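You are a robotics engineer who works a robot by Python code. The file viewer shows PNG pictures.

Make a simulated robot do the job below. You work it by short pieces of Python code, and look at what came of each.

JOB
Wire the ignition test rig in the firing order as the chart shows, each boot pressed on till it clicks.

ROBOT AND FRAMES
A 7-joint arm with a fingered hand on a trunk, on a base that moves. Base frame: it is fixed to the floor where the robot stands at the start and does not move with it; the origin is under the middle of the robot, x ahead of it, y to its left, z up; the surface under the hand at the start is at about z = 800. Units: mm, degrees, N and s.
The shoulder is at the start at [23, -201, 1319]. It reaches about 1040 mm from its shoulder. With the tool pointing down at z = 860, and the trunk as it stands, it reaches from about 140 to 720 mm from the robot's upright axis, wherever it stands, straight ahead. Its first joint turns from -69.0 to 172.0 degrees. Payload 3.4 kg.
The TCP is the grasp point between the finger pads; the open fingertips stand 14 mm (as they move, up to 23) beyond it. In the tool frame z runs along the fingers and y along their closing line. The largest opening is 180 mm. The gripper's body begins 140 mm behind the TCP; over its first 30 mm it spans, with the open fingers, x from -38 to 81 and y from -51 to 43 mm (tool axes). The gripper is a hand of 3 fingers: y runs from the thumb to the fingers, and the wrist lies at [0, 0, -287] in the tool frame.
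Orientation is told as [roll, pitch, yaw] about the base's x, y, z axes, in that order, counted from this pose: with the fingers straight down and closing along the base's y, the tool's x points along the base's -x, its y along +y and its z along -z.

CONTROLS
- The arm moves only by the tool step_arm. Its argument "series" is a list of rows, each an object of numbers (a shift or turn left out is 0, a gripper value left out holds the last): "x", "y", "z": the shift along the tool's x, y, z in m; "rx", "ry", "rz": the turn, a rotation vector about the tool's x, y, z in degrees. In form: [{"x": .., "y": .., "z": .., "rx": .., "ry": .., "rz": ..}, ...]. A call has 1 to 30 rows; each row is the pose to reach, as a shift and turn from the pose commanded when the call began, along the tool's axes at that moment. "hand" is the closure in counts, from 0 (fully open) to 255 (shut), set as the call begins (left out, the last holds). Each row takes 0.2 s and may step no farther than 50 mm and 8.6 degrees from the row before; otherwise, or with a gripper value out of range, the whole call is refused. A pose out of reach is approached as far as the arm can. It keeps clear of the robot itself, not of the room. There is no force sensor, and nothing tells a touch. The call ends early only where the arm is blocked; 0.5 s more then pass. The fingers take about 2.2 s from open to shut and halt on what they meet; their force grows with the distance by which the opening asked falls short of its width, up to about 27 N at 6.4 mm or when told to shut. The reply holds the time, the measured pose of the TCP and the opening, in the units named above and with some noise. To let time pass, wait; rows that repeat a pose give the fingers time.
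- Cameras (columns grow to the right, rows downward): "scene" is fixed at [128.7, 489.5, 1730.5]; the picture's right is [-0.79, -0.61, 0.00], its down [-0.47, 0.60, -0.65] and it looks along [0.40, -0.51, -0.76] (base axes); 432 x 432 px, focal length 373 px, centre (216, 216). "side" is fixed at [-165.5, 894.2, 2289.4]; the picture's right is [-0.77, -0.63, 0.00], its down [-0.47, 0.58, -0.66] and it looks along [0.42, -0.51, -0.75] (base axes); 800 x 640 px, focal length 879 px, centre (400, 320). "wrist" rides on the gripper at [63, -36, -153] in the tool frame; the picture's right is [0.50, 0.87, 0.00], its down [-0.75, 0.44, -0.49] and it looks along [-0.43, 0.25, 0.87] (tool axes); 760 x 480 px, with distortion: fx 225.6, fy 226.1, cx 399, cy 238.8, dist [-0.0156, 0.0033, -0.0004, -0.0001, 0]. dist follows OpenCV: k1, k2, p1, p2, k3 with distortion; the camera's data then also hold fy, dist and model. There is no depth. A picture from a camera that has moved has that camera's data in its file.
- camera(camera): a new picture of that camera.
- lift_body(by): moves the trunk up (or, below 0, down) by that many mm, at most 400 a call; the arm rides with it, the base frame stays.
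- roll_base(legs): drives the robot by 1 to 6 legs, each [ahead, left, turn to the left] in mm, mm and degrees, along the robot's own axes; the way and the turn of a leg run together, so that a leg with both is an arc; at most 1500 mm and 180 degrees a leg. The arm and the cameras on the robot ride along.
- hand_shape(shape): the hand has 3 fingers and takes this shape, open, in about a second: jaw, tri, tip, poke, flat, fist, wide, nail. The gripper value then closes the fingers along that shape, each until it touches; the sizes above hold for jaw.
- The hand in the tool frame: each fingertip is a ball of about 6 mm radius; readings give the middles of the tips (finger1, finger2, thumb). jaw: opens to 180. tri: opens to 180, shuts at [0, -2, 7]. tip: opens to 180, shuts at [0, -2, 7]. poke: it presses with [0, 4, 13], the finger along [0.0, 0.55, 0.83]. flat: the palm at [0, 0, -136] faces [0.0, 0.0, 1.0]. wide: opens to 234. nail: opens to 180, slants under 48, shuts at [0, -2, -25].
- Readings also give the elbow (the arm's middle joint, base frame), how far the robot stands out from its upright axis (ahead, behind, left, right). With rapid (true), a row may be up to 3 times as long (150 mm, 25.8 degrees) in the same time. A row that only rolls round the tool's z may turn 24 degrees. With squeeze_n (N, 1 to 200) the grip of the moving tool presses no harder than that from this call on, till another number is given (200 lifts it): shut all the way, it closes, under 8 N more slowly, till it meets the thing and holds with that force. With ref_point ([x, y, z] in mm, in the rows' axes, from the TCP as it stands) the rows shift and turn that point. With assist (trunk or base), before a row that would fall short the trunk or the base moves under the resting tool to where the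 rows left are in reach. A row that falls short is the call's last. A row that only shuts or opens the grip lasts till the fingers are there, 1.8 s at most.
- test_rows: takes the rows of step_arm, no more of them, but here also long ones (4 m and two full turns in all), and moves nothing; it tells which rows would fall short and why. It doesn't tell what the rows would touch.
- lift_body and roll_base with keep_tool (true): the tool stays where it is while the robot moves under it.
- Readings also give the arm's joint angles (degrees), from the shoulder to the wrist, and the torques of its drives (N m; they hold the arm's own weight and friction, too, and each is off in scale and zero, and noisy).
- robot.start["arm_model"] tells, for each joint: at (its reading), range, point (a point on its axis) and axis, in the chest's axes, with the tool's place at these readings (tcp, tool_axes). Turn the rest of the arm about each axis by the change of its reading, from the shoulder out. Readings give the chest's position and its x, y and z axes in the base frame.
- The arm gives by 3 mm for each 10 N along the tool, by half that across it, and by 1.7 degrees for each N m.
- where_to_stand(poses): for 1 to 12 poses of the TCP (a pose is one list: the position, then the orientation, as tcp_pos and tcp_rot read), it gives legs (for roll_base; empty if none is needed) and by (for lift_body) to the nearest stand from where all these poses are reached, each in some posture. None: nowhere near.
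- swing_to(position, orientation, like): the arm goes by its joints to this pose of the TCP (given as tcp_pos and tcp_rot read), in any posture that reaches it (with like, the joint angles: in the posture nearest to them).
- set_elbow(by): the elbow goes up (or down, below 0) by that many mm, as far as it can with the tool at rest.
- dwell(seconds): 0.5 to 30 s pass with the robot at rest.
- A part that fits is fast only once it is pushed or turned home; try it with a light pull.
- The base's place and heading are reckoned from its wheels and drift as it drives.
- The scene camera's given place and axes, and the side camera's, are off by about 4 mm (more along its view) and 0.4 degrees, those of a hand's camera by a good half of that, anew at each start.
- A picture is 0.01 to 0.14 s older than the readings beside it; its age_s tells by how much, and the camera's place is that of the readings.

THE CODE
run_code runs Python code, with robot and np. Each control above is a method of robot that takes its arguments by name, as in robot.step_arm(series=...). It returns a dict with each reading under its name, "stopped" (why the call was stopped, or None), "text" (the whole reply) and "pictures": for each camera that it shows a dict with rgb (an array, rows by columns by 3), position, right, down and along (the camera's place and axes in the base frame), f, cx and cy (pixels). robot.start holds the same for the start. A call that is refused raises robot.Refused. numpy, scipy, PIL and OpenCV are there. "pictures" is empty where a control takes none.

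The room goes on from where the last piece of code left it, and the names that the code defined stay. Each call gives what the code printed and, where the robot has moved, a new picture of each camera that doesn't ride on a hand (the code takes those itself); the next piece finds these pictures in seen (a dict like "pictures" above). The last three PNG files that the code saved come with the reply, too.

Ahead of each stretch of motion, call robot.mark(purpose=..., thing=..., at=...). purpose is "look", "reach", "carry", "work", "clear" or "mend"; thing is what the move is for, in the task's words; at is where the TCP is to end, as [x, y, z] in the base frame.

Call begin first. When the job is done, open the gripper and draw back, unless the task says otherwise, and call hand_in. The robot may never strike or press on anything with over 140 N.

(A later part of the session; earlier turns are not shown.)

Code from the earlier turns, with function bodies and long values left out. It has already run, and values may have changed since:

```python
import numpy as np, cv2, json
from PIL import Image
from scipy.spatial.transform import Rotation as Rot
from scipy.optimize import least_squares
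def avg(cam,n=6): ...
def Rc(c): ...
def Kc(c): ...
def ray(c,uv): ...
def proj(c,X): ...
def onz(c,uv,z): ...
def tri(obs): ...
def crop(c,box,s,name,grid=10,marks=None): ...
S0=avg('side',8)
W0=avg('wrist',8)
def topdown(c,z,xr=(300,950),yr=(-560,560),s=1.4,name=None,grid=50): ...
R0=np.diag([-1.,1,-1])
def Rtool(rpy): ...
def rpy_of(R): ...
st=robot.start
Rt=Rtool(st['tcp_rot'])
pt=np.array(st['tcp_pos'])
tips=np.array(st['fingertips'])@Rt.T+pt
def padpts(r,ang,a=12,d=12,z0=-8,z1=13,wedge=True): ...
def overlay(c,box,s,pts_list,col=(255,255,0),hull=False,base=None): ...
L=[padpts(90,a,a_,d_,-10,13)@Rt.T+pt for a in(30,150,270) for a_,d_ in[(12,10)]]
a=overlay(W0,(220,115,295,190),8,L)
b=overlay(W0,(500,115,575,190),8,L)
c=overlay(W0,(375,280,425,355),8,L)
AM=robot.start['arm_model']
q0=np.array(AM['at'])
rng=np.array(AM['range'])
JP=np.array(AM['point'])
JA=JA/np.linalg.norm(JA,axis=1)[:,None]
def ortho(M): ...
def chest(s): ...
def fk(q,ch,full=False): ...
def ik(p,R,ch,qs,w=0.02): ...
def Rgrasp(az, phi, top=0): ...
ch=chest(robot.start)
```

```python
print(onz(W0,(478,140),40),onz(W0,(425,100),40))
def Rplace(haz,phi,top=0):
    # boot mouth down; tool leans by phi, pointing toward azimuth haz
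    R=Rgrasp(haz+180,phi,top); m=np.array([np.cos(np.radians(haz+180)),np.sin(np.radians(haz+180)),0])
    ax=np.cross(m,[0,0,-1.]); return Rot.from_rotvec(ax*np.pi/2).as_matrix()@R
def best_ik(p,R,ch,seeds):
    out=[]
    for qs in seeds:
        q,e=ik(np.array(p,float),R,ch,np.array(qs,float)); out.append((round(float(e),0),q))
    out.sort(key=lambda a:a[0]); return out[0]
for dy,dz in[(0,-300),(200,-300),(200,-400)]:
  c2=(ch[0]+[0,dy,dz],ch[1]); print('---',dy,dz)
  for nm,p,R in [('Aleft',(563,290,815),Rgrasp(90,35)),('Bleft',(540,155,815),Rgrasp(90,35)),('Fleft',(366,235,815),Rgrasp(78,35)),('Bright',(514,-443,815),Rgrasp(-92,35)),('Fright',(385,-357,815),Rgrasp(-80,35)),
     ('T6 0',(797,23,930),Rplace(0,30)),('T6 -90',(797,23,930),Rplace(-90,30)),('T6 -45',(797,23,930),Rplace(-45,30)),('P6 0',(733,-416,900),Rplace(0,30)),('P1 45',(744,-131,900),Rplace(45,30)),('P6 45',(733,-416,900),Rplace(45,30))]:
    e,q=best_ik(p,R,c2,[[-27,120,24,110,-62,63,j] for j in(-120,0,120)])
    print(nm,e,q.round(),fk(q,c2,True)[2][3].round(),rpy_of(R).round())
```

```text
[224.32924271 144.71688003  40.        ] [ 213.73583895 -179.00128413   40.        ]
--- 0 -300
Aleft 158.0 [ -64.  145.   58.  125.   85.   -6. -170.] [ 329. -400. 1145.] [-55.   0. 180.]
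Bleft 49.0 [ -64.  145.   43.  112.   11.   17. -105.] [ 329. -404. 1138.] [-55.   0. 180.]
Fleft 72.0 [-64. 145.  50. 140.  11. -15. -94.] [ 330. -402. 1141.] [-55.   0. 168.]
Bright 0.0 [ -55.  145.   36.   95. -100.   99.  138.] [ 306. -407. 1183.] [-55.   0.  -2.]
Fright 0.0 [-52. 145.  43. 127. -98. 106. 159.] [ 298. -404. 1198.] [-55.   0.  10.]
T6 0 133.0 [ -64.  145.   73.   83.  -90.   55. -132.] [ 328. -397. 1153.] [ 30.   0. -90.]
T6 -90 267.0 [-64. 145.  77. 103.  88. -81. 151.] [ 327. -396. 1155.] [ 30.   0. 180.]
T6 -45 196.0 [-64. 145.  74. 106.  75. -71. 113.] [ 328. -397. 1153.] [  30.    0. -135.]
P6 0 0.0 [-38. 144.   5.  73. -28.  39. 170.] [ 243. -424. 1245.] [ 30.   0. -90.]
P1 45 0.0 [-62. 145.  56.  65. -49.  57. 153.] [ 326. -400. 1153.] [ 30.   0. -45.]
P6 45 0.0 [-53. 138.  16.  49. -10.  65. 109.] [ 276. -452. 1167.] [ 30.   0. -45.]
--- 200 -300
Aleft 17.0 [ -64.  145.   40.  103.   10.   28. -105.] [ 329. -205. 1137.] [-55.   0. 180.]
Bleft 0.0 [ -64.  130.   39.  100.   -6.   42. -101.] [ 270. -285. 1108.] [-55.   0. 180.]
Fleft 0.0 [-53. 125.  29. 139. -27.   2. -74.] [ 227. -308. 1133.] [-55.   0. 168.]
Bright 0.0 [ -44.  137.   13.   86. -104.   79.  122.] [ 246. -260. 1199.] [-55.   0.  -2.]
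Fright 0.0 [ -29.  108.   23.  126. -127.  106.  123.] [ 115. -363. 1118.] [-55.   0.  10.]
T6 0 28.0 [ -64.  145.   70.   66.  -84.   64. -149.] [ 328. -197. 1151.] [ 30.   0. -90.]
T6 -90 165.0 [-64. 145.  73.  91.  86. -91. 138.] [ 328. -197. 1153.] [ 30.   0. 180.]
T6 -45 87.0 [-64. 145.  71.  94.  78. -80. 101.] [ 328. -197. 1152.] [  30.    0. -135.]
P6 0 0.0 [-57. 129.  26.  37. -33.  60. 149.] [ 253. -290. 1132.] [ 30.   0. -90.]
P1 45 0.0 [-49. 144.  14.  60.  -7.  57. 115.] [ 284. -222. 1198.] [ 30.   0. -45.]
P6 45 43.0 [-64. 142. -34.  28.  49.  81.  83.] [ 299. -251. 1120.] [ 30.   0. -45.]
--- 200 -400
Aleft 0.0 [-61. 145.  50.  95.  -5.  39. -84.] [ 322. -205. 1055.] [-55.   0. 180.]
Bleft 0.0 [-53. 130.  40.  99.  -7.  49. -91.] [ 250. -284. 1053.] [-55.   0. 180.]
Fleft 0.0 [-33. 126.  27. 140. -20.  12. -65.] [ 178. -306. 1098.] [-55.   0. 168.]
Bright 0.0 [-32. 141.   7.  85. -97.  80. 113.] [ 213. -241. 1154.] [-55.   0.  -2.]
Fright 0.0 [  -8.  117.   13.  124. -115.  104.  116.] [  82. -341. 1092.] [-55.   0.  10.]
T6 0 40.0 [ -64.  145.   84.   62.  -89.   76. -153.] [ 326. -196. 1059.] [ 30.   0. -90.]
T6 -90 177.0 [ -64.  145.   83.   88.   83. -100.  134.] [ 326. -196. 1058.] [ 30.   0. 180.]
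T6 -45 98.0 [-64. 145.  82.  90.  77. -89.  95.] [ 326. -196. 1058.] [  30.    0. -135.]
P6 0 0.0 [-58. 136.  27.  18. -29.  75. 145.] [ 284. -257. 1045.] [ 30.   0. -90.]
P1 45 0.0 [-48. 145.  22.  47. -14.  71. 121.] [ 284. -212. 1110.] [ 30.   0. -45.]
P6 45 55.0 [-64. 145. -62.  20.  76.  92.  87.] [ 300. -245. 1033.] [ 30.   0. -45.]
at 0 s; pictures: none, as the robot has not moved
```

```python
def ik_el(p,R,ch,qs,wel=0.0):
    return ik(np.array(p,float),R,ch,np.array(qs,float))
seedsB=[[80,35,-110,80,a,b,j] for a,b in[(0,40),(-80,50),(80,50)] for j in(-120,0,120)]
tests=[('Aleft',(563,290,815),Rgrasp(90,35)),('Bleft',(540,155,815),Rgrasp(90,35)),('Fleft',(366,235,815),Rgrasp(78,35)),('Bright',(514,-443,815),Rgrasp(-92,35)),('Fright',(385,-357,815),Rgrasp(-80,35)),
     ('T6 0',(797,23,930),Rplace(0,30)),('T6 -90',(797,23,930),Rplace(-90,30)),('T6 -45',(797,23,930),Rplace(-45,30)),('T6 45',(797,23,930),Rplace(45,30)),('P6 0',(733,-416,900),Rplace(0,30)),('P1 45',(744,-131,900),Rplace(45,30)),('P6 45',(733,-416,900),Rplace(45,30))]
for dx,dy,dz in[(0,0,0),(0,0,-200),(40,180,-150)]:
  c2=(ch[0]+[dx,dy,dz],ch[1]); print('---',dx,dy,dz)
  for nm,p,R in tests:
    sols=[ik_el(p,R,c2,s) for s in seedsB]
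    sols=[(q,e) for q,e in sols if e<1 and q[5]>0] or [min(sols,key=lambda a:a[1])]
    q,e=min(sols,key=lambda a:np.abs((a[0]-rng.mean(1))/(rng[:,1]-rng[:,0])).max())
    print(nm,round(e),q.round(),fk(q,c2,True)[2][3].round())
```

```text
--- 0 0 0
Aleft 0 [ 56.   5. -93.  47. -48.  36. -88.] [ 339. -200. 1096.]
Bleft 0 [ 48.  23. -79.  65. -62.  42. -84.] [ 297. -325. 1075.]
Fleft 0 [  27.   24.  -67.   98. -125.   35.  -27.] [ 195. -331.  997.]
Bright 0 [  78.   34. -120.   73. -126.   95.  145.] [ 346. -394. 1230.]
Fright 0 [  68.   39. -112.  105. -140.  113.  158.] [ 312. -419. 1183.]
T6 0 0 [  90.    5. -115.   46.  -95.   50. -130.] [ 409. -205. 1303.]
T6 -90 82 [  83.  -21. -122.   20.   90.  -83.  132.] [ 368.  -38. 1256.]
T6 -45 4 [  82.  -21. -126.   21.   86.  -71.   95.] [ 366.  -39. 1247.]
T6 45 0 [  87.   13. -117.   42.  -57.   42.  153.] [ 403. -259. 1279.]
P6 0 0 [  85.   55. -109.   64.  -89.   39. -168.] [ 270. -497. 1285.]
P1 45 0 [  81.   36. -105.   60.  -71.   42.  150.] [ 348. -402. 1258.]
P6 45 0 [ 73.  49. -95.  38. -53.  57. 109.] [ 287. -471. 1233.]
--- 0 0 -200
Aleft 0 [ 70.  12. -84.  69. -67.  42. -55.] [ 382. -253.  984.]
Bleft 0 [ 67.  32. -82.  85. -65.  44. -58.] [ 340. -377.  984.]
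Fleft 0 [  49.   26.  -67.  119. -125.   53.    3.] [ 300. -340.  887.]
Bright 0 [ 112.   35. -141.   91. -106.   97.  144.] [ 337. -405. 1214.]
Fright 0 [ 113.   32. -139.  122. -107.  103.  167.] [ 345. -387. 1222.]
T6 0 0 [ 105.    8. -109.   50.  -88.   64. -136.] [ 398. -225. 1207.]
T6 -90 76 [  98.  -21. -112.   21.   89.  -97.  126.] [ 371.  -36. 1149.]
T6 -45 1 [  90.  -21.   -3.   16.  155.   92. -118.] [ 382.  -62. 1145.]
T6 45 0 [ 104.   15. -116.   47.  -55.   55.  158.] [ 395. -273. 1192.]
P6 0 0 [ 103.   59. -104.   70.  -89.   59. -168.] [ 246. -514. 1159.]
P1 45 0 [ 110.   36. -125.   68.  -52.   48.  152.] [ 336. -408. 1211.]
P6 45 0 [ 94.  54. -98.  46. -60.  71. 122.] [ 275. -494. 1130.]
--- 40 180 -150
Aleft 0 [ 61.  37. -82.  87. -64.  43. -66.] [ 348. -229. 1010.]
Bleft 0 [ 56.  54. -79.  94. -54.  48. -79.] [ 275. -315. 1032.]
Fleft 0 [  49.   60.  -81.  130. -109.   28.  -17.] [ 232. -339. 1028.]
Bright 0 [  89.   66. -109.   92. -138.   99.  124.] [ 247. -361. 1151.]
Fright 0 [  96.   76. -124.  128. -145.  108.  136.] [ 182. -389. 1162.]
T6 0 0 [ 107.   33. -113.   74.  -94.   58. -136.] [ 391. -208. 1249.]
T6 -90 2 [  94.  -10. -117.   20.   90.  -98.  118.] [ 437.   74. 1174.]
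T6 -45 0 [ 107.   16. -118.   58.  -94.   76.  -93.] [ 430.  -99. 1261.]
T6 45 0 [ 106.   37. -123.   64.  -52.   49.  148.] [ 378. -234. 1238.]
P6 0 0 [  96.   68. -104.   55.  -75.   54.  163.] [ 237. -366. 1176.]
P1 45 0 [ 103.   56. -118.   69.  -56.   53.  136.] [ 301. -324. 1204.]
P6 45 0 [ 89.  47. -77.  21. 107. -83. -72.] [ 350. -280. 1167.]
at 0 s; pictures: none, as the robot has not moved
```

```python
Rg=Rgrasp(88.5,30); pg=np.array([486,160,812.]); pre=pg-Rg[:,2]*70+[0,0,110]
q,e=ik(pre,Rg,ch,np.array([60,30,-90,70,-60,42,-84.])); print(pre,q.round(),e,fk(q,ch,True)[2][3].round())
for t in np.linspace(0,1,9):
    a=fk(q0+(q-q0)*t,ch,True); print(a[0].round(),a[2][3].round(),a[2][5].round(),a[1][:,2].round(2))
q2,e=ik(pg,Rg,ch,q); print(q2.round(),e,fk(q2,ch,True)[2][3].round())
```

```text
[484.41310684  99.3989953  957.        ] [ 58.  43. -86.  95. -56.  34. -73.] 0.004852596911466348 [ 279. -441. 1157.]
[ 378. -222. 1109.] [ 175. -477. 1542.] [ 378. -221. 1396.] [ 0. -0. -1.]
[ 406. -272. 1111.] [ 114. -527. 1504.] [ 380. -316. 1393.] [ 0.09  0.16 -0.98]
[ 426. -302. 1095.] [  70. -563. 1444.] [ 373. -392. 1363.] [ 0.18  0.32 -0.93]
[ 445. -302. 1066.] [  50. -583. 1370.] [ 371. -437. 1308.] [ 0.26  0.47 -0.84]
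[ 467. -267. 1030.] [  58. -585. 1295.] [ 381. -442. 1242.] [ 0.3   0.61 -0.74]
[ 489. -199.  999.] [  92. -570. 1228.] [ 406. -407. 1179.] [ 0.29  0.72 -0.63]
[ 504. -105.  979.] [ 146. -540. 1179.] [ 437. -338. 1133.] [ 0.23  0.81 -0.54]
[503.   0. 967.] [ 211. -496. 1154.] [ 464. -247. 1108.] [ 0.14  0.86 -0.49]
[484.  99. 957.] [ 279. -441. 1157.] [ 478. -149. 1101.] [ 0.02  0.87 -0.5 ]
[ 44.  29. -84.  76. -54.  32. -90.] 0.00667198670359816 [ 271. -358. 1066.]
at 0 s; pictures: none, as the robot has not moved
```

```python
from scipy.spatial.transform import Slerp
from scipy.interpolate import PchipInterpolator
class G: pass
g=G(); g.last=robot.start; g.p=np.array(robot.start['tcp_pos'],float); g.R=Rtool(robot.start['tcp_rot']); g.log=[]
def meas(r=None):
    r=r or g.last; return np.array(r['tcp_pos'],float),Rtool(r['tcp_rot'])
def report(r,short=False):
    p,R=meas(r); d=p-g.p; a=np.degrees(Rot.from_matrix(R@g.R.T).as_rotvec())
    print('t',r['t'],'pos',p,'err',d.round(1),'rot',a.round(1),'w',r['gripper_width'],'stop',r['stopped'])
    if not short: print('  q',r['joint angles'],'tau',r['joint torques'],'elbow',r['elbow'],'tips',r['fingertips'],'chest',r['chest position'])
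def rows_for(poses):
    out=[]
    for p,R in poses:
        d=g.R.T@(np.array(p)-g.p)/1000; v=np.degrees(Rot.from_matrix(g.R.T@R).as_rotvec())
        out.append(dict(x=float(d[0]),y=float(d[1]),z=float(d[2]),rx=float(v[0]),ry=float(v[1]),rz=float(v[2])))
    return out
def send(poses,quiet=False,**kw):
    for i in range(0,len(poses),30):
        ps=poses[i:i+30]; r=robot.step_arm(series=rows_for(ps),**kw); g.last=r
        g.p,g.R=np.array(ps[-1][0],float),ps[-1][1]; g.log.append((g.p.copy(),g.R.copy(),{k:v for k,v in r.items() if k!='pictures'}))
        if r['stopped']:
            print('STOPPED',r['text']); break
    if not quiet: report(r)
    return r
def plan(wps,v=40,w=7.5,ease=True,start=None):
    wps=[start or (g.p,g.R)]+[(np.array(p,float),R) for p,R in wps]
    cost=[max(np.linalg.norm(b[0]-a[0])/v,np.degrees(Rot.from_matrix(a[1].T@b[1]).magnitude())/w,1e-3) for a,b in zip(wps[:-1],wps[1:])]
    s=np.r_[0,np.cumsum(cost)]; Pf=PchipInterpolator(s,np.array([a[0] for a in wps])); Sf=Slerp(s,Rot.from_matrix(np.array([a[1] for a in wps])))
    n=max(1,int(np.ceil(s[-1]-1e-6)))
    while True:
        if ease and s[-1]>2.5:
            wt=np.r_[0.5,np.ones(n-1),0.55,0.25]; u=np.cumsum(wt)/wt.sum()
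        else: u=np.arange(1,n+1)/n
        u=np.clip(u*s[-1],0,s[-1]); ps=[(Pf(t),Sf(t).as_matrix()) for t in u]; al=[wps[0]]+ps
        if all(np.linalg.norm(b[0]-a[0])<48 and np.degrees(Rot.from_matrix(a[1].T@b[1]).magnitude())<8.3 for a,b in zip(al[:-1],al[1:])): return ps
        n+=1
def go(wps,v=40,w=7.5,ease=True,**kw): return send(plan(wps,v,w,ease),**kw)
def cnt(width): return int(round(255*(1-width/180)))
def wshot(n=3):
    c=avg('wrist',n); c['tp'],c['tR']=meas(); c['cp'],c['cR']=g.p.copy(),g.R.copy(); return c
W0['tp'],W0['tR']=meas(); W0['cp'],W0['cR']=g.p.copy(),g.R.copy()
robot.mark(purpose='reach',thing='left boot of the middle orange lead',at=[486,160,815])
r=robot.swing_to(position=[float(v) for v in pre],orientation=[float(v) for v in rpy_of(Rg)],like=[float(v) for v in q])
g.last=r; g.p=pre.copy(); g.R=Rg.copy(); print(r['text']); report(r)
W1=wshot(4); Image.fromarray(W1['rgb']).resize((1520,960),Image.BICUBIC).save('a.png')
```

```text
Traceback (most recent call last):
  File "code11", line 44, in <module>
    r=robot.swing_to(position=[float(v) for v in pre],orientation=[float(v) for v in rpy_of(Rg)],like=[float(v) for v in q])
Refused: it found no way there; nothing moved
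at 0 s; pictures: scene, side
```

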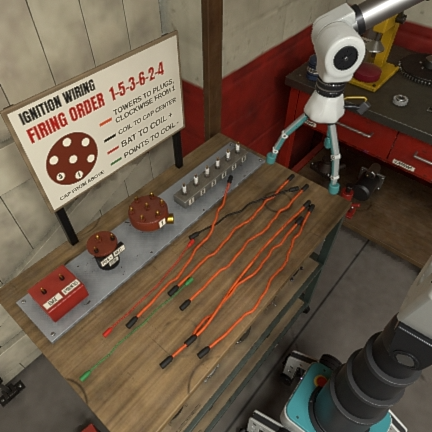

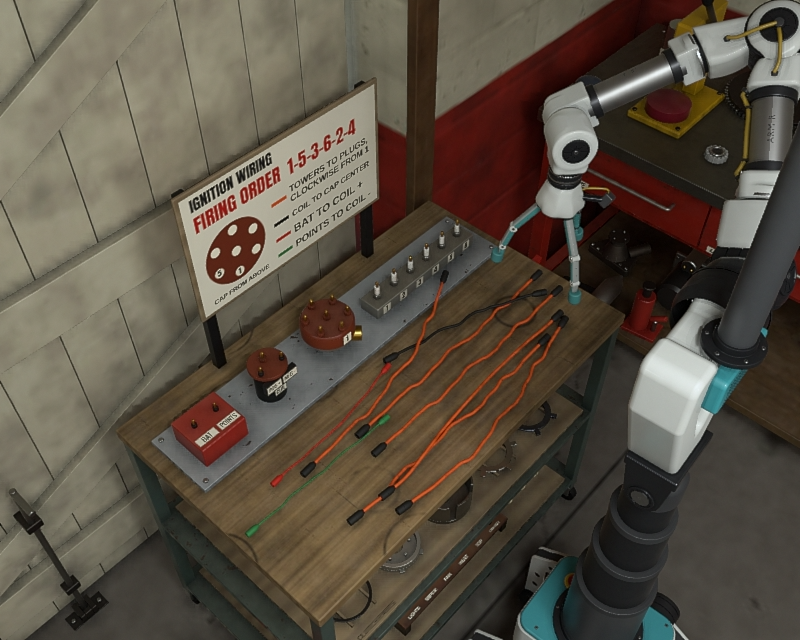

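```python
print(rpy_of(Rg), g.p, rpy_of(g.R))
qg=q.copy()
mid=[fk(q0+(qg-q0)*t,ch) for t in (0.33,0.66)]
wps=[(g.p+(pre-g.p)*0.33,mid[0][1]),(g.p+(pre-g.p)*0.66,mid[1][1]),(pre,Rg)]
ps=plan(wps); print(len(ps))
def test(ps):
    if len(ps)>30: ps=[ps[int(round(i))] for i in np.linspace(0,len(ps)-1,30)]
    r=robot.test_rows(series=rows_for(ps)); print(r['text']); return r
test(ps)
ps2=plan([(mid[0][0],mid[0][1]),(mid[1][0],mid[1][1]),(pre,Rg)]); test(ps2)
```

```text
[-60.    0.  178.5] [ 378.4 -226.7 1108.7] [0.1 0.1 0.1]
27
would fall short: row 14, 15, 16, 17, 18, 19, 20, 21, 22, 23, 24, 25, 26, 27 (row 14: joint 1 at its end (1 is at the shoulder); short by 4.0 mm and 2.0 degrees; another posture of the arm reaches the last pose; with assist the robot looks for a place from which the rows are in reach)
fingertips at the last pose, as now bent (base frame): [[567.0, 80.0, 912.0], [401.0, 84.0, 912.0], [486.0, 154.0, 1037.0]]
every row is in reach
fingertips at the last pose, as now bent (base frame): [[567.0, 80.0, 912.0], [401.0, 84.0, 912.0], [486.0, 154.0, 1037.0]]
at 0 s; pictures: scene, side
```

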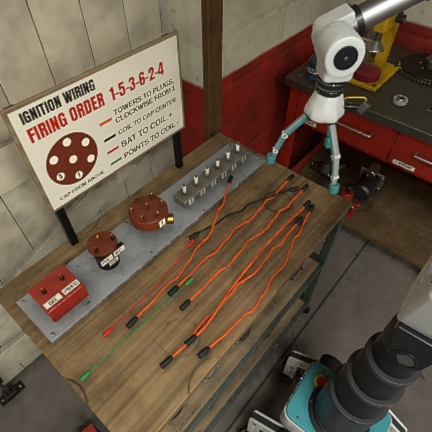

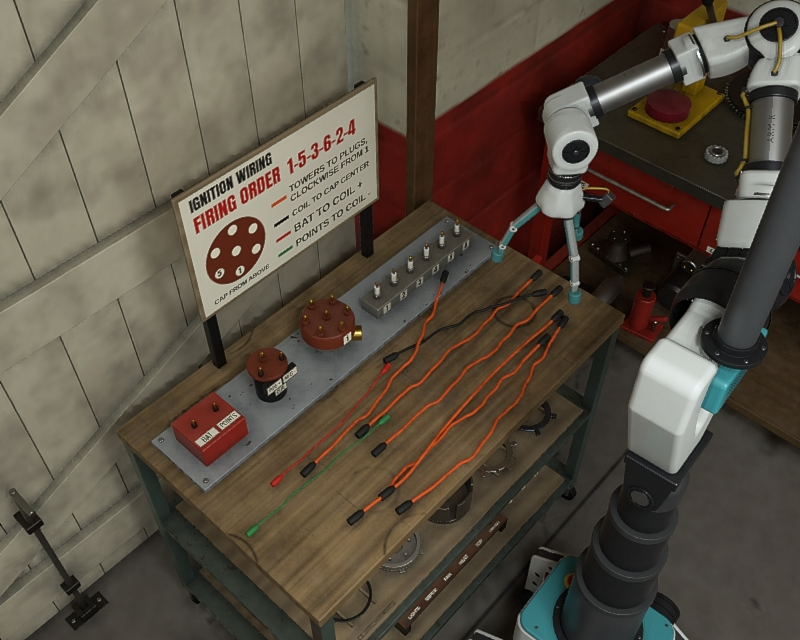

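```python
test(plan([mid[0],mid[1],(pre,Rg),(pg+[0,0,15],Rg)]))
robot.mark(purpose='reach',thing='left boot of the middle orange lead',at=[486,160,820])
print(len(ps2))
r=send(ps2,hand=cnt(40))
W1=wshot(4); Image.fromarray(W1['rgb']).resize((1520,960),Image.BICUBIC).save('a.png')
```

```text
every row is in reach
fingertips at the last pose, as now bent (base frame): [[569.0, 140.0, 782.0], [403.0, 145.0, 782.0], [488.0, 215.0, 907.0]]
27
t 7.1 pos [484.7  99.6 956.7] err [ 0.3  0.2 -0.3] rot [ 0.1  0.1 -0. ] w 40.2 stop None
  q [27.0, 26.7, -36.0, 93.5, -92.9, 65.8, -61.5] tau [17.69, 4.53, 6.7, 6.82, 1.37, -0.44, 0.11] elbow [203.6, -359.4, 1015.7] tips [[23.6, 13.3, 7.5], [-22.5, 13.0, 7.5], [-0.5, -26.1, 8.2]] chest [6.3, -4.6, 1318.0]
at 7 s; pictures: scene, side, a.png
```

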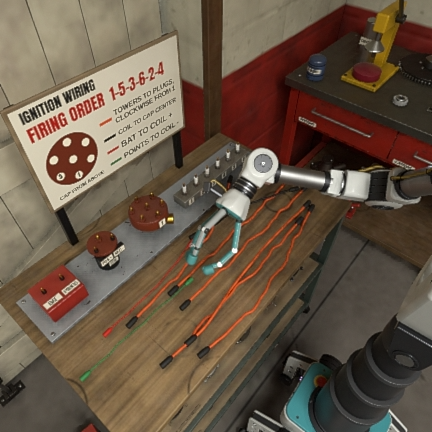

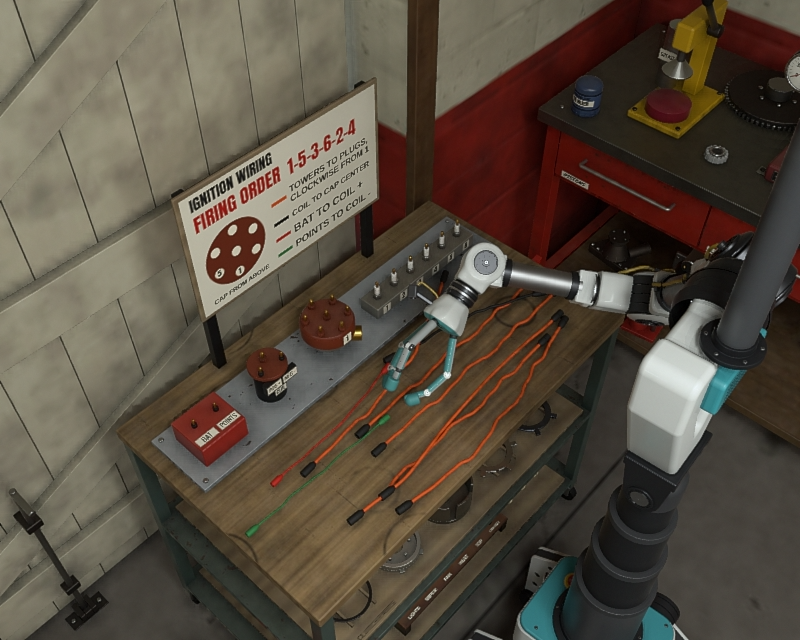

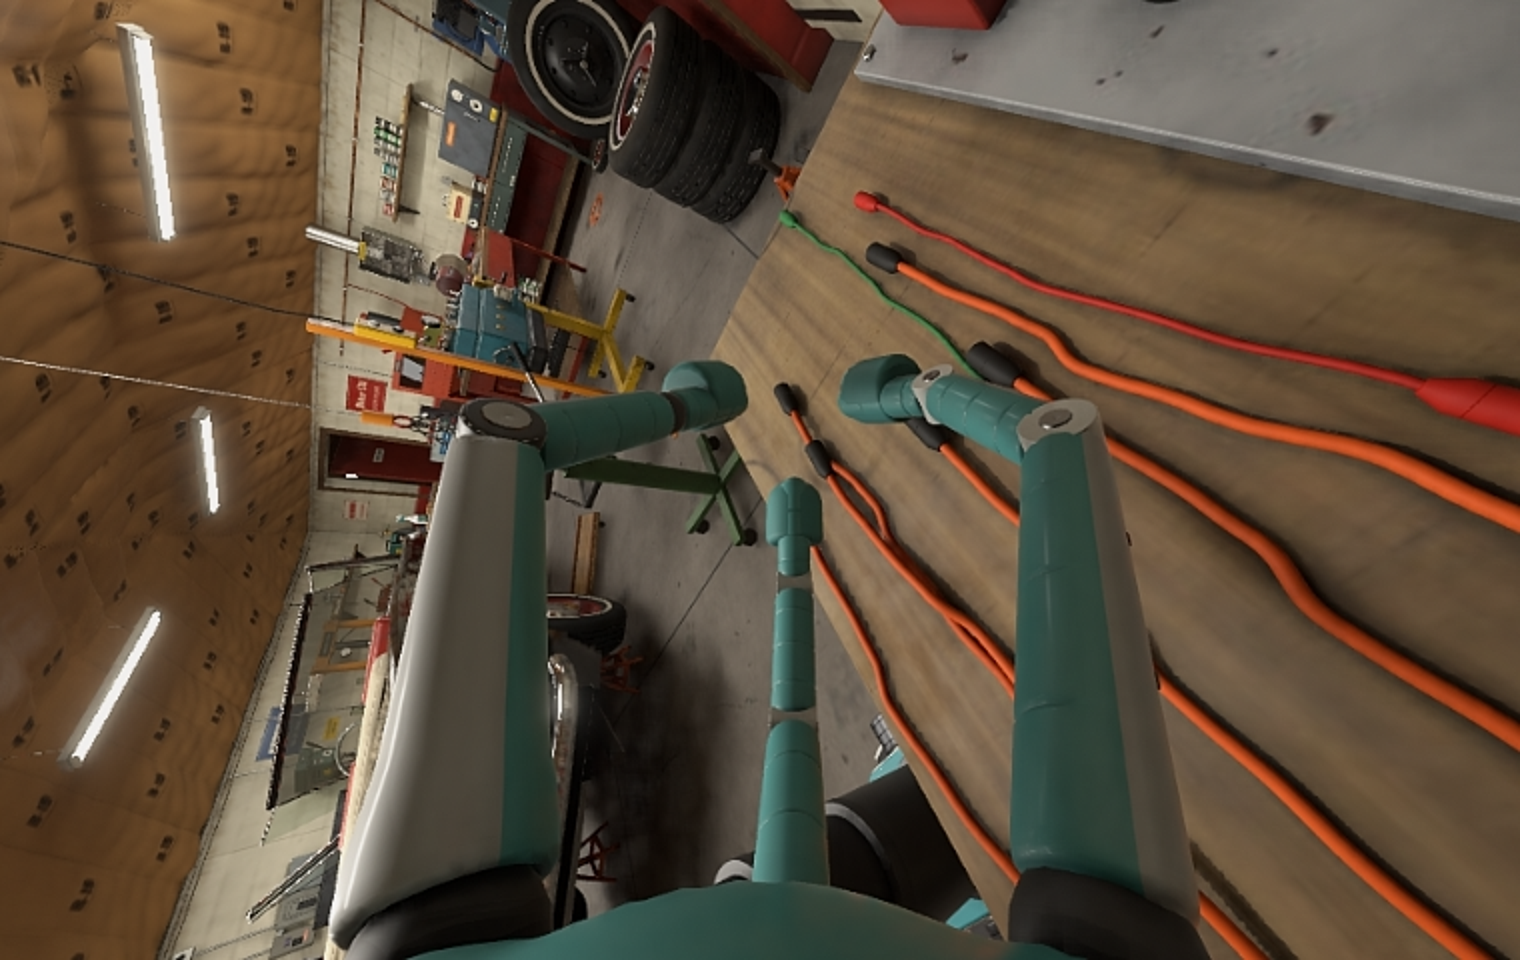

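```python
S1=avg('side',6); C1=avg('scene',6)
pt,Rt=meas()
L=[padpts(20.1,a,11,11,-10,13)@Rt.T+pt for a in(30,150,270)]
a=overlay(S1,(360,280,490,430),7,L); b=overlay(C1,(175,190,265,295),10,L)
Image.fromarray(np.hstack([a,b])).save('a.png')
Image.fromarray(overlay(W1,(310,160,520,310),7,L)).save('b.png')
crop(W1,(400,0,760,230),4,'c.png')
```

```text
at 7 s; pictures: a.png, b.png, c.png
```

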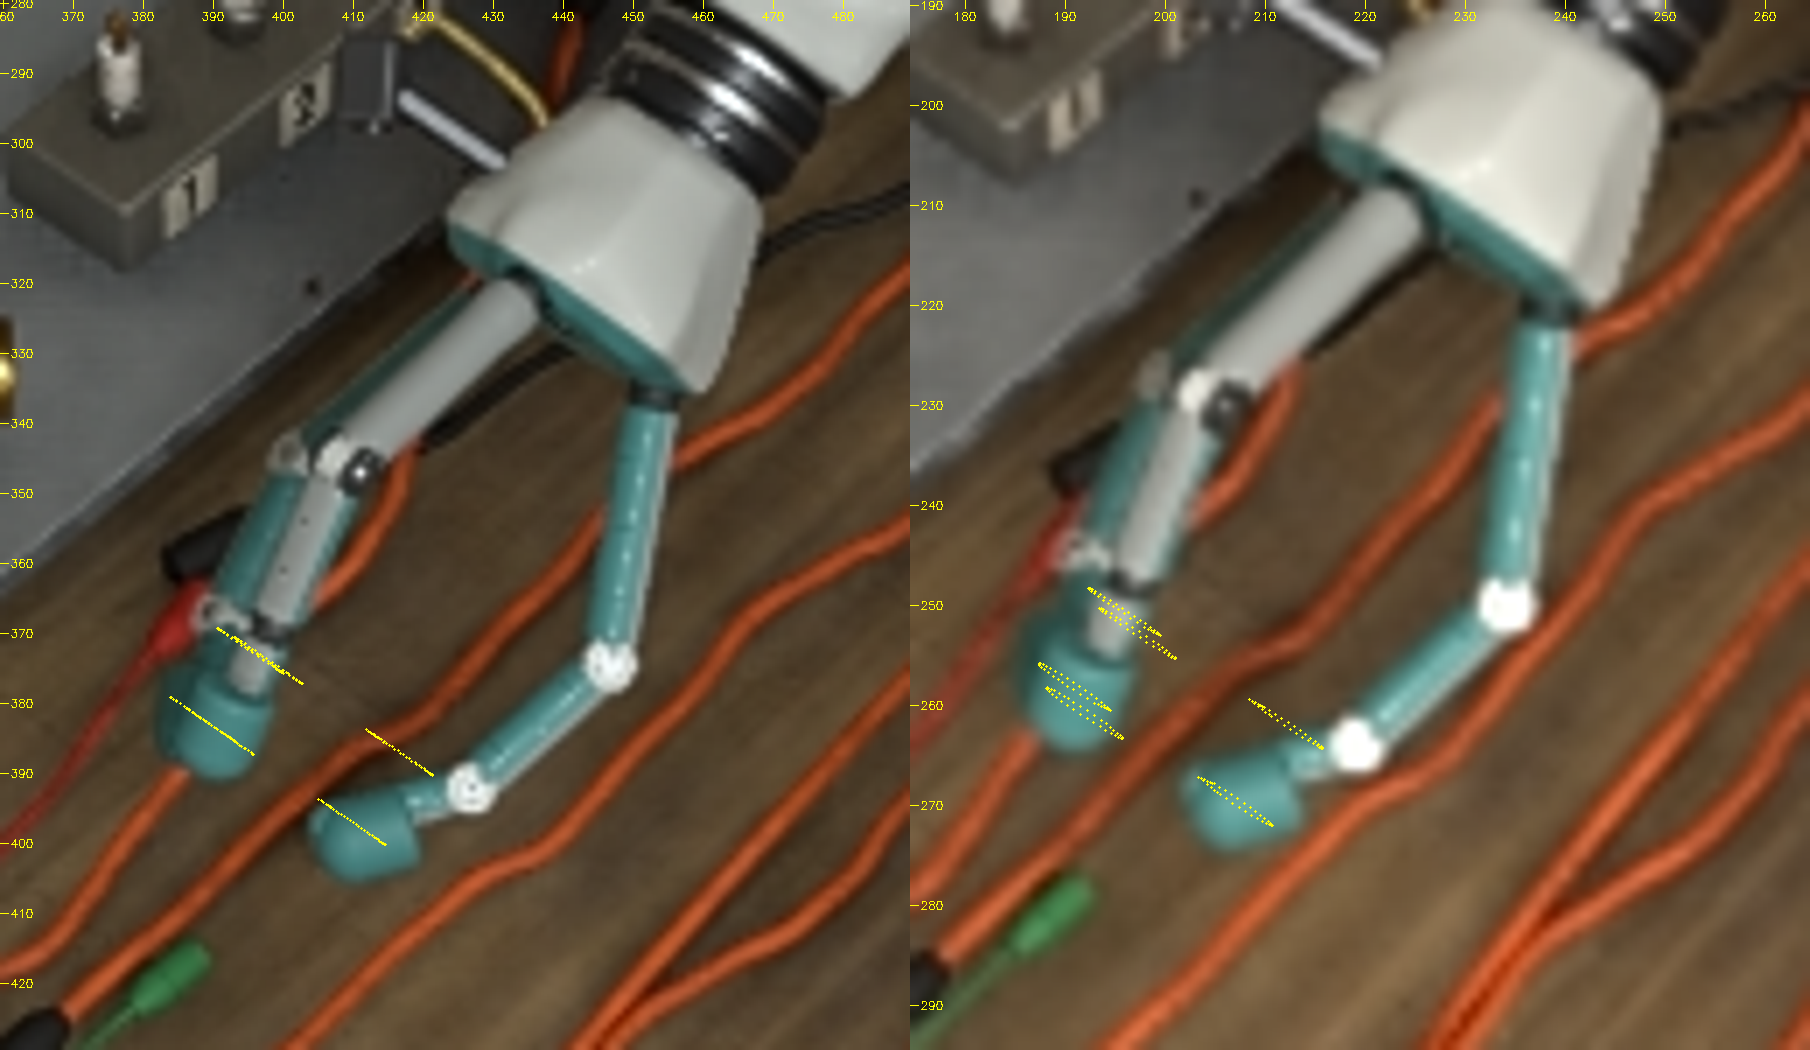

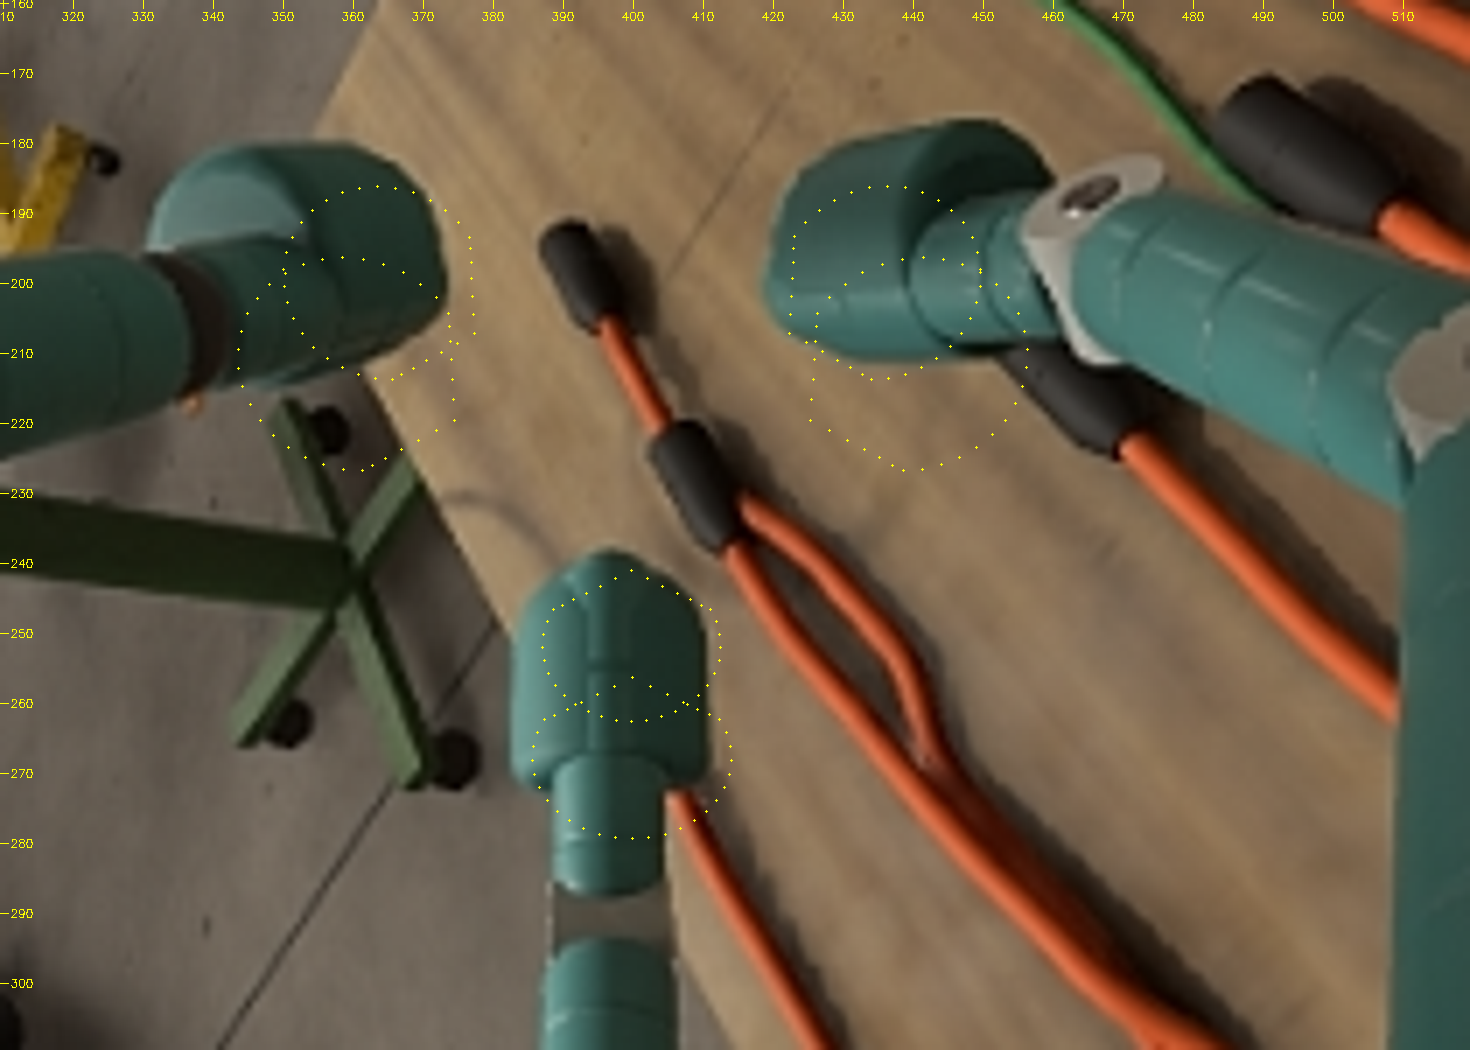

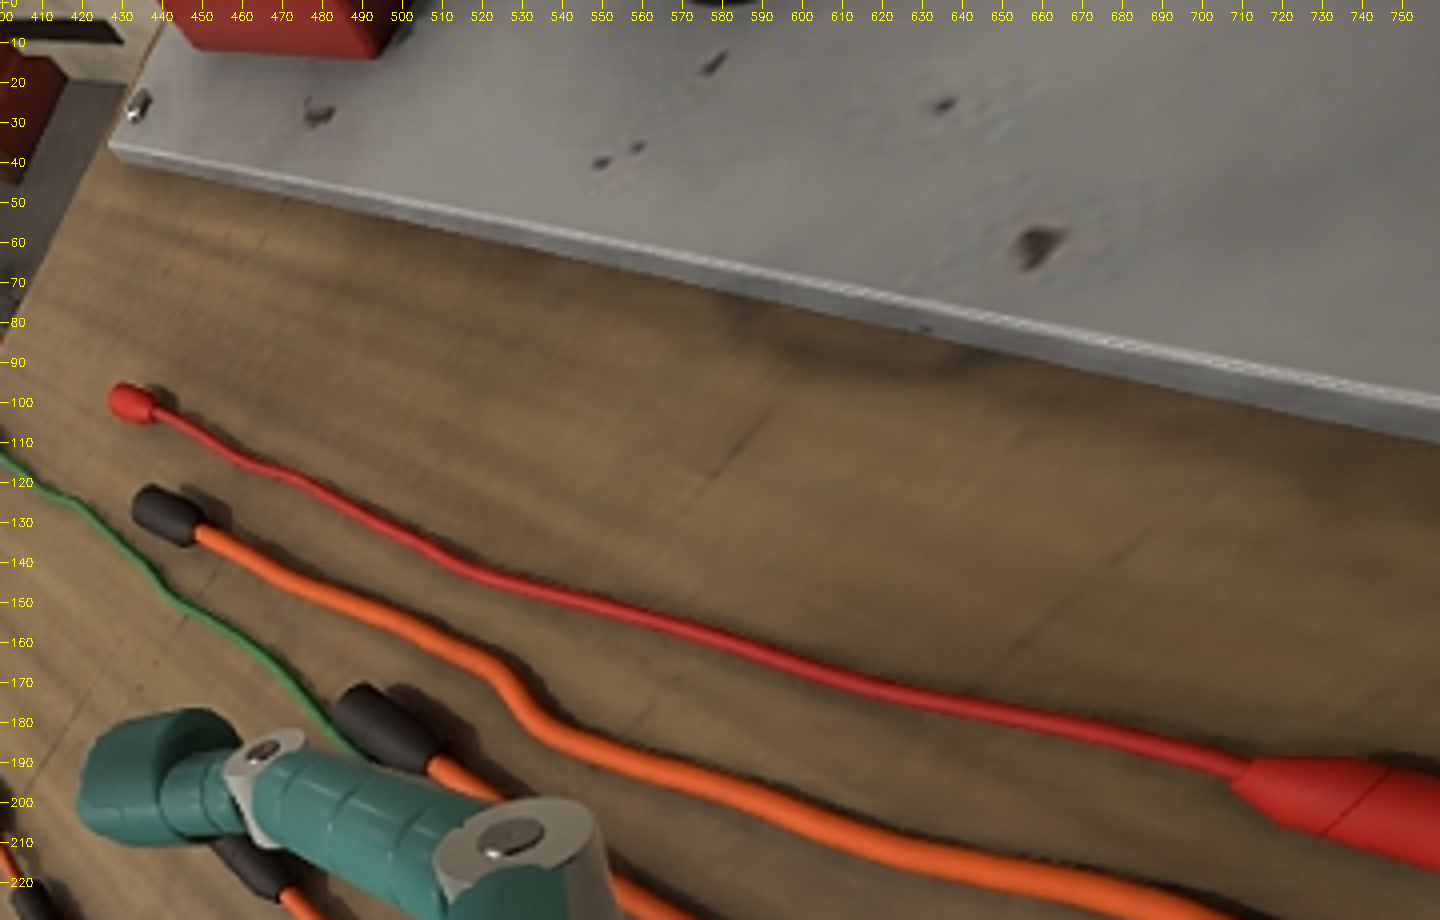

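```python
def planeview(c,o,e1,e2,r1,r2,s=10,grid=10):
    a=np.arange(r1[0],r1[1],1/s); b=np.arange(r2[0],r2[1],1/s); A,B=np.meshgrid(a,b)
    Pn=o+A[...,None]*e1+B[...,None]*e2
    Q=(Pn.reshape(-1,3)-np.array(c['position']))@Rc(c); x=Q[:,0]/Q[:,2]; y=Q[:,1]/Q[:,2]
    d=np.array(c.get('dist',np.zeros(5))); q2=x*x+y*y; f=1+d[0]*q2+d[1]*q2*q2
    xd=x*f+2*d[2]*x*y+d[3]*(q2+2*x*x); yd=y*f+d[2]*(q2+2*y*y)+2*d[3]*x*y
    u=(xd*c['f']+c['cx']); v=(yd*c.get('fy',c['f'])+c['cy'])
    im=cv2.remap(c['rgb'],u.reshape(A.shape).astype(np.float32),v.reshape(A.shape).astype(np.float32),cv2.INTER_CUBIC)
    for ga in range(int(-(-r1[0]//grid)*grid),int(r1[1]),grid):
        cv2.putText(im,str(ga),(int((ga-r1[0])*s)-8,14),0,0.4,(255,255,0),1)
        for gb in range(int(-(-r2[0]//grid)*grid),int(r2[1]),grid): cv2.circle(im,(int((ga-r1[0])*s),int((gb-r2[0])*s)),1,(255,255,0),-1)
    for gb in range(int(-(-r2[0]//grid)*grid),int(r2[1]),grid): cv2.putText(im,str(gb),(2,int((gb-r2[0])*s)+4),0,0.4,(255,255,0),1)
    return im
e=Rt@np.array([np.cos(np.radians(150)),np.sin(np.radians(150)),0]); n=np.cross(e,Rt[:,2])
for c in(S1,C1):
    v=pt-c['position']; print(np.degrees(np.arccos(abs(v@n)/np.linalg.norm(v))))
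Image.fromarray(np.hstack([planeview(c,pt,e,Rt[:,2],(-10,100),(-150,40),6) for c in(S1,C1)])).save('a.png')
```

```text
6.424227457551415
7.656655172432459
at 7 s; pictures: a.png
```

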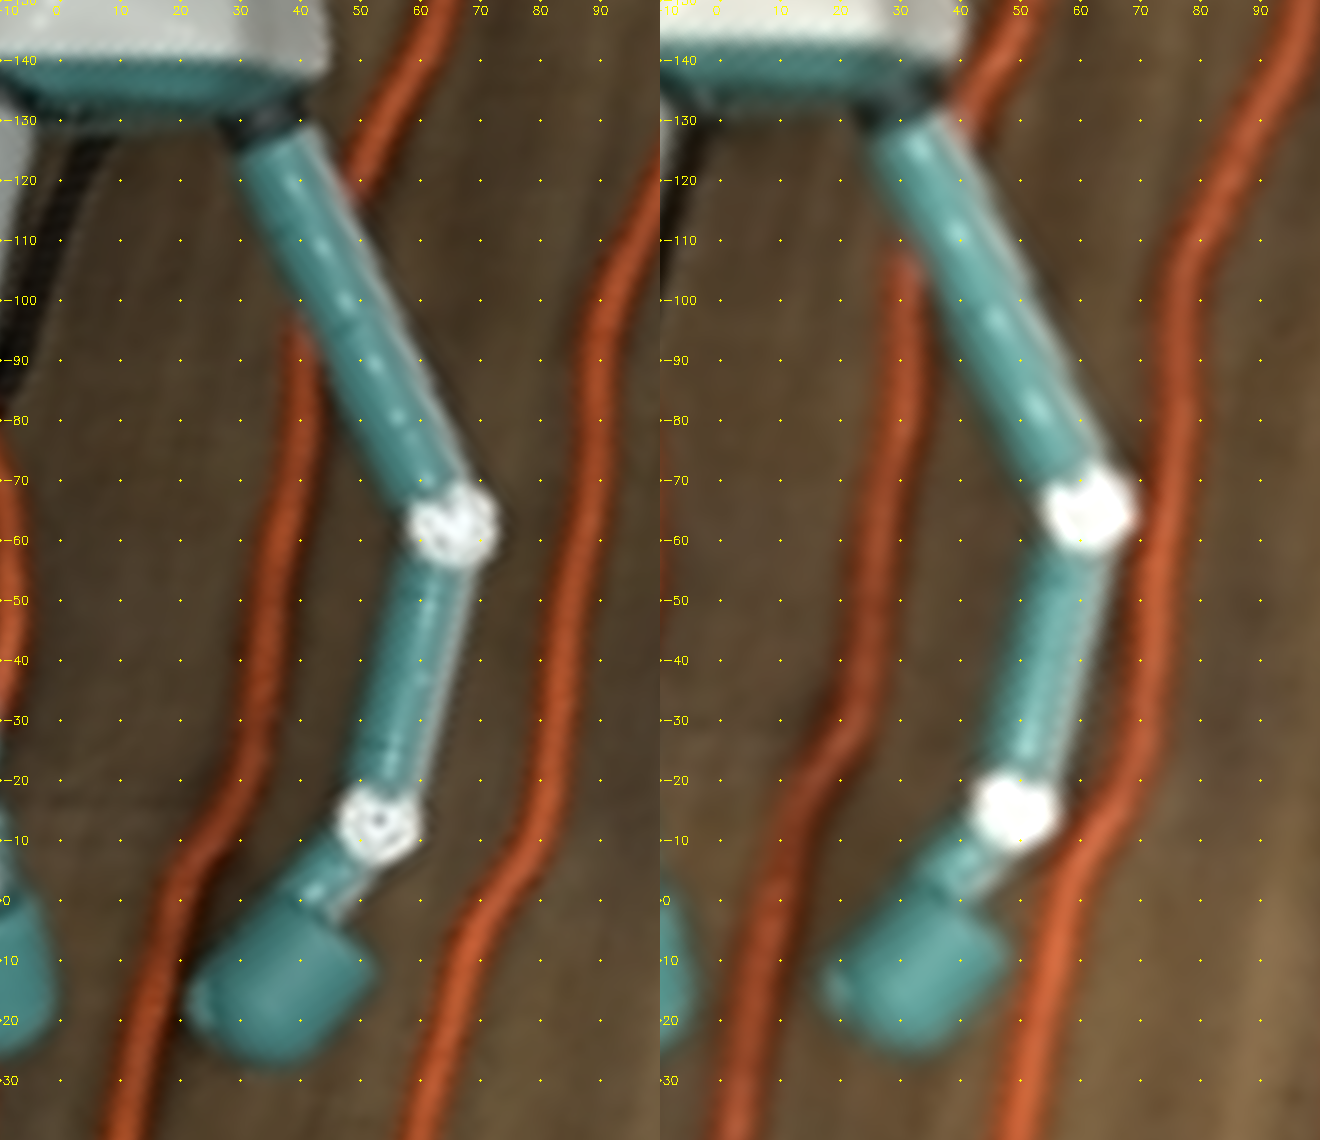

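```python
for W in(W0,W1):
    print(((W['position']-W['tp'])@W['tR']).round(2)); print((W['tR'].T@Rc(W)).T.round(4))
r=robot.camera(camera='wrist'); print(r.keys())
for i in range(4):
    p=robot.camera(camera='wrist')['pictures']['wrist']; print(p['position'],p['along'])
tp=np.array(g.last['fingertips'])@Rt.T+pt
print(proj(W1,tp))
crop(W1,(320,165,480,310),9,'a.png',marks=proj(W1,tp))
```

```text
[  62.63  -34.72 -153.35]
[[ 4.977e-01  8.674e-01  6.000e-04]
 [-7.549e-01  4.334e-01 -4.923e-01]
 [-4.272e-01  2.445e-01  8.705e-01]]
[  64.07  -37.68 -151.16]
[[ 0.4997  0.8662  0.    ]
 [-0.755   0.4355 -0.4902]
 [-0.4246  0.2449  0.8716]]
dict_keys(['stopped', 'text', 'taken', 'pictures'])
[ 546.   -14.3 1064.6] [-0.409   0.6445 -0.6461]
[ 546.   -14.3 1064.6] [-0.409   0.6445 -0.6461]
[ 546.   -14.3 1064.6] [-0.409   0.6445 -0.6461]
[ 546.   -14.3 1064.6] [-0.409   0.6445 -0.6461]
[[431.13029336 205.14716235]
 [399.77018015 250.4555664 ]
 [369.3564643  206.30574276]]
at 7 s; pictures: a.png
```

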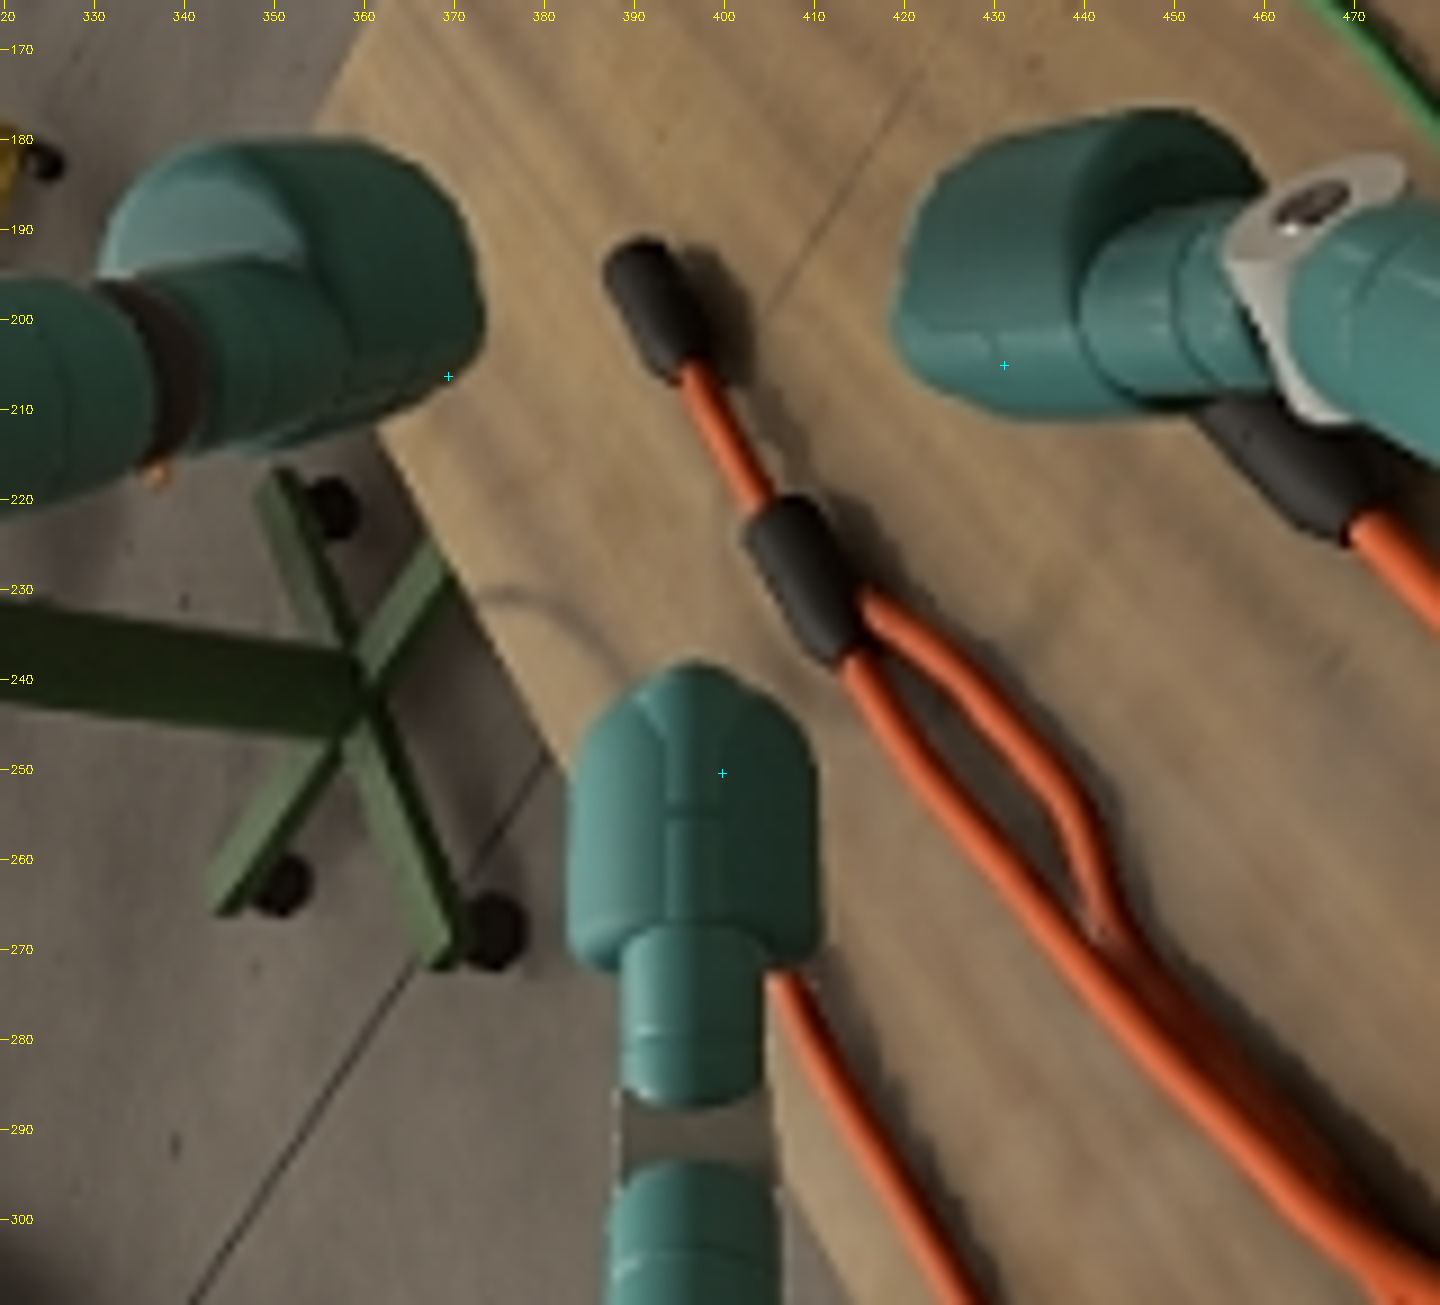

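```python
MP=np.array([63.,-36.4,-153.]); 
_a=np.radians(29.4); MR=np.array([[0.5,np.sqrt(.75),0],[-np.sqrt(.75)*np.cos(_a),.5*np.cos(_a),-np.sin(_a)],[-np.sqrt(.75)*np.sin(_a),.5*np.sin(_a),np.cos(_a)]]).T
print(MR.T.round(4))
g.dl=np.array([0.5,0,0, 0,0,0.])   # camera-frame offset mm, rotvec deg
g.dl[3:]=[-0.25,0.25,0]
def hand_of(c):
    R=Rc(c)@MR.T; return np.array(c['position'])-R@MP,R
def fix(c,dl=None):
    dl=g.dl if dl is None else dl
    q=dict(c); R=Rc(c); q['position']=np.array(c['position'])+R@dl[:3]; R2=R@Rot.from_rotvec(np.radians(dl[3:])).as_matrix()
    q['right'],q['down'],q['along']=R2.T; q['cx']=c['cx']-.5; q['cy']=c['cy']-.5; return q
for W in(W0,W1):
    hp,hR=hand_of(W); print(hp-W['tp'],hp-W['cp'],np.degrees(Rot.from_matrix(hR@W['cR'].T).as_rotvec()))
    print(proj(fix(W),np.array([[-22.5,13,7.5],[-83,48,7]])@hR.T+hp))
F0,F1=fix(W0),fix(W1)
for nm,a,b in[('spot',(442.3,311.3),(659.0,60.8)),('spot2',(458.7,321.3),(635.5,25.5)),('spot3',(498.5,340.1),(479,28.2)),('Cj',(503.1,270.1),(470,222.5)),('Bj',(485.1,282.9),(507.5,190.3)),('Rj',(430.5,281.3),(708,195.5))]:
    print(nm,tri([(F0,a),(F1,b)]))
ims=[]
for z in(792,796,800):
    a=topdown(F0,z,(420,700),(-50,330),1.5); b=topdown(F1,z,(420,700),(-50,330),1.5)
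    ims.append(np.vstack([a,b]))
Image.fromarray(np.hstack(ims)).save('a.png')
```

```text
[[ 0.5     0.866   0.    ]
 [-0.7545  0.4356 -0.4909]
 [-0.4251  0.2455  0.8712]]
[0.71733767 1.54738902 0.4662103 ] [0.71733767 1.54738902 0.4662103 ] [ 0.01518811 -0.09339579 -0.15461018]
[[396.95471202 246.00278032]
 [397.1033213  306.68460638]]
[1.2299277  2.29955731 0.23287737] [ 1.51682086  2.500562   -0.06712263] [ 0.12705927  0.09433743 -0.04632395]
[[396.95471202 246.00278032]
 [397.1033213  306.68460638]]
spot (array([681.8308244 ,  94.48326859, 812.51179063]), [array([-0.6,  0.3]), array([-3.6,  2.3])])
spot2 (array([648.16166815,  93.89652498, 881.66877775]), [array([-4.7,  3.4]), array([-27.5,  26. ])])
spot3 (array([711.69155693, 345.48578461, 794.93473056]), [array([-0.1, -0.2]), array([-0.3, -0.3])])
Cj (array([486.86022338, 144.92848403, 808.37022289]), [array([-0.7, -0.3]), array([-1.3, -0.3])])
Bj (array([542.6659045 , 132.65571668, 807.78525911]), [array([-1. , -0.3]), array([-2.4, -0.2])])
Rj (array([609.70916683,   6.80389058, 807.92906598]), [array([-0.4,  0.2]), array([-2.9,  0.7])])
at 7 s; pictures: a.png
```

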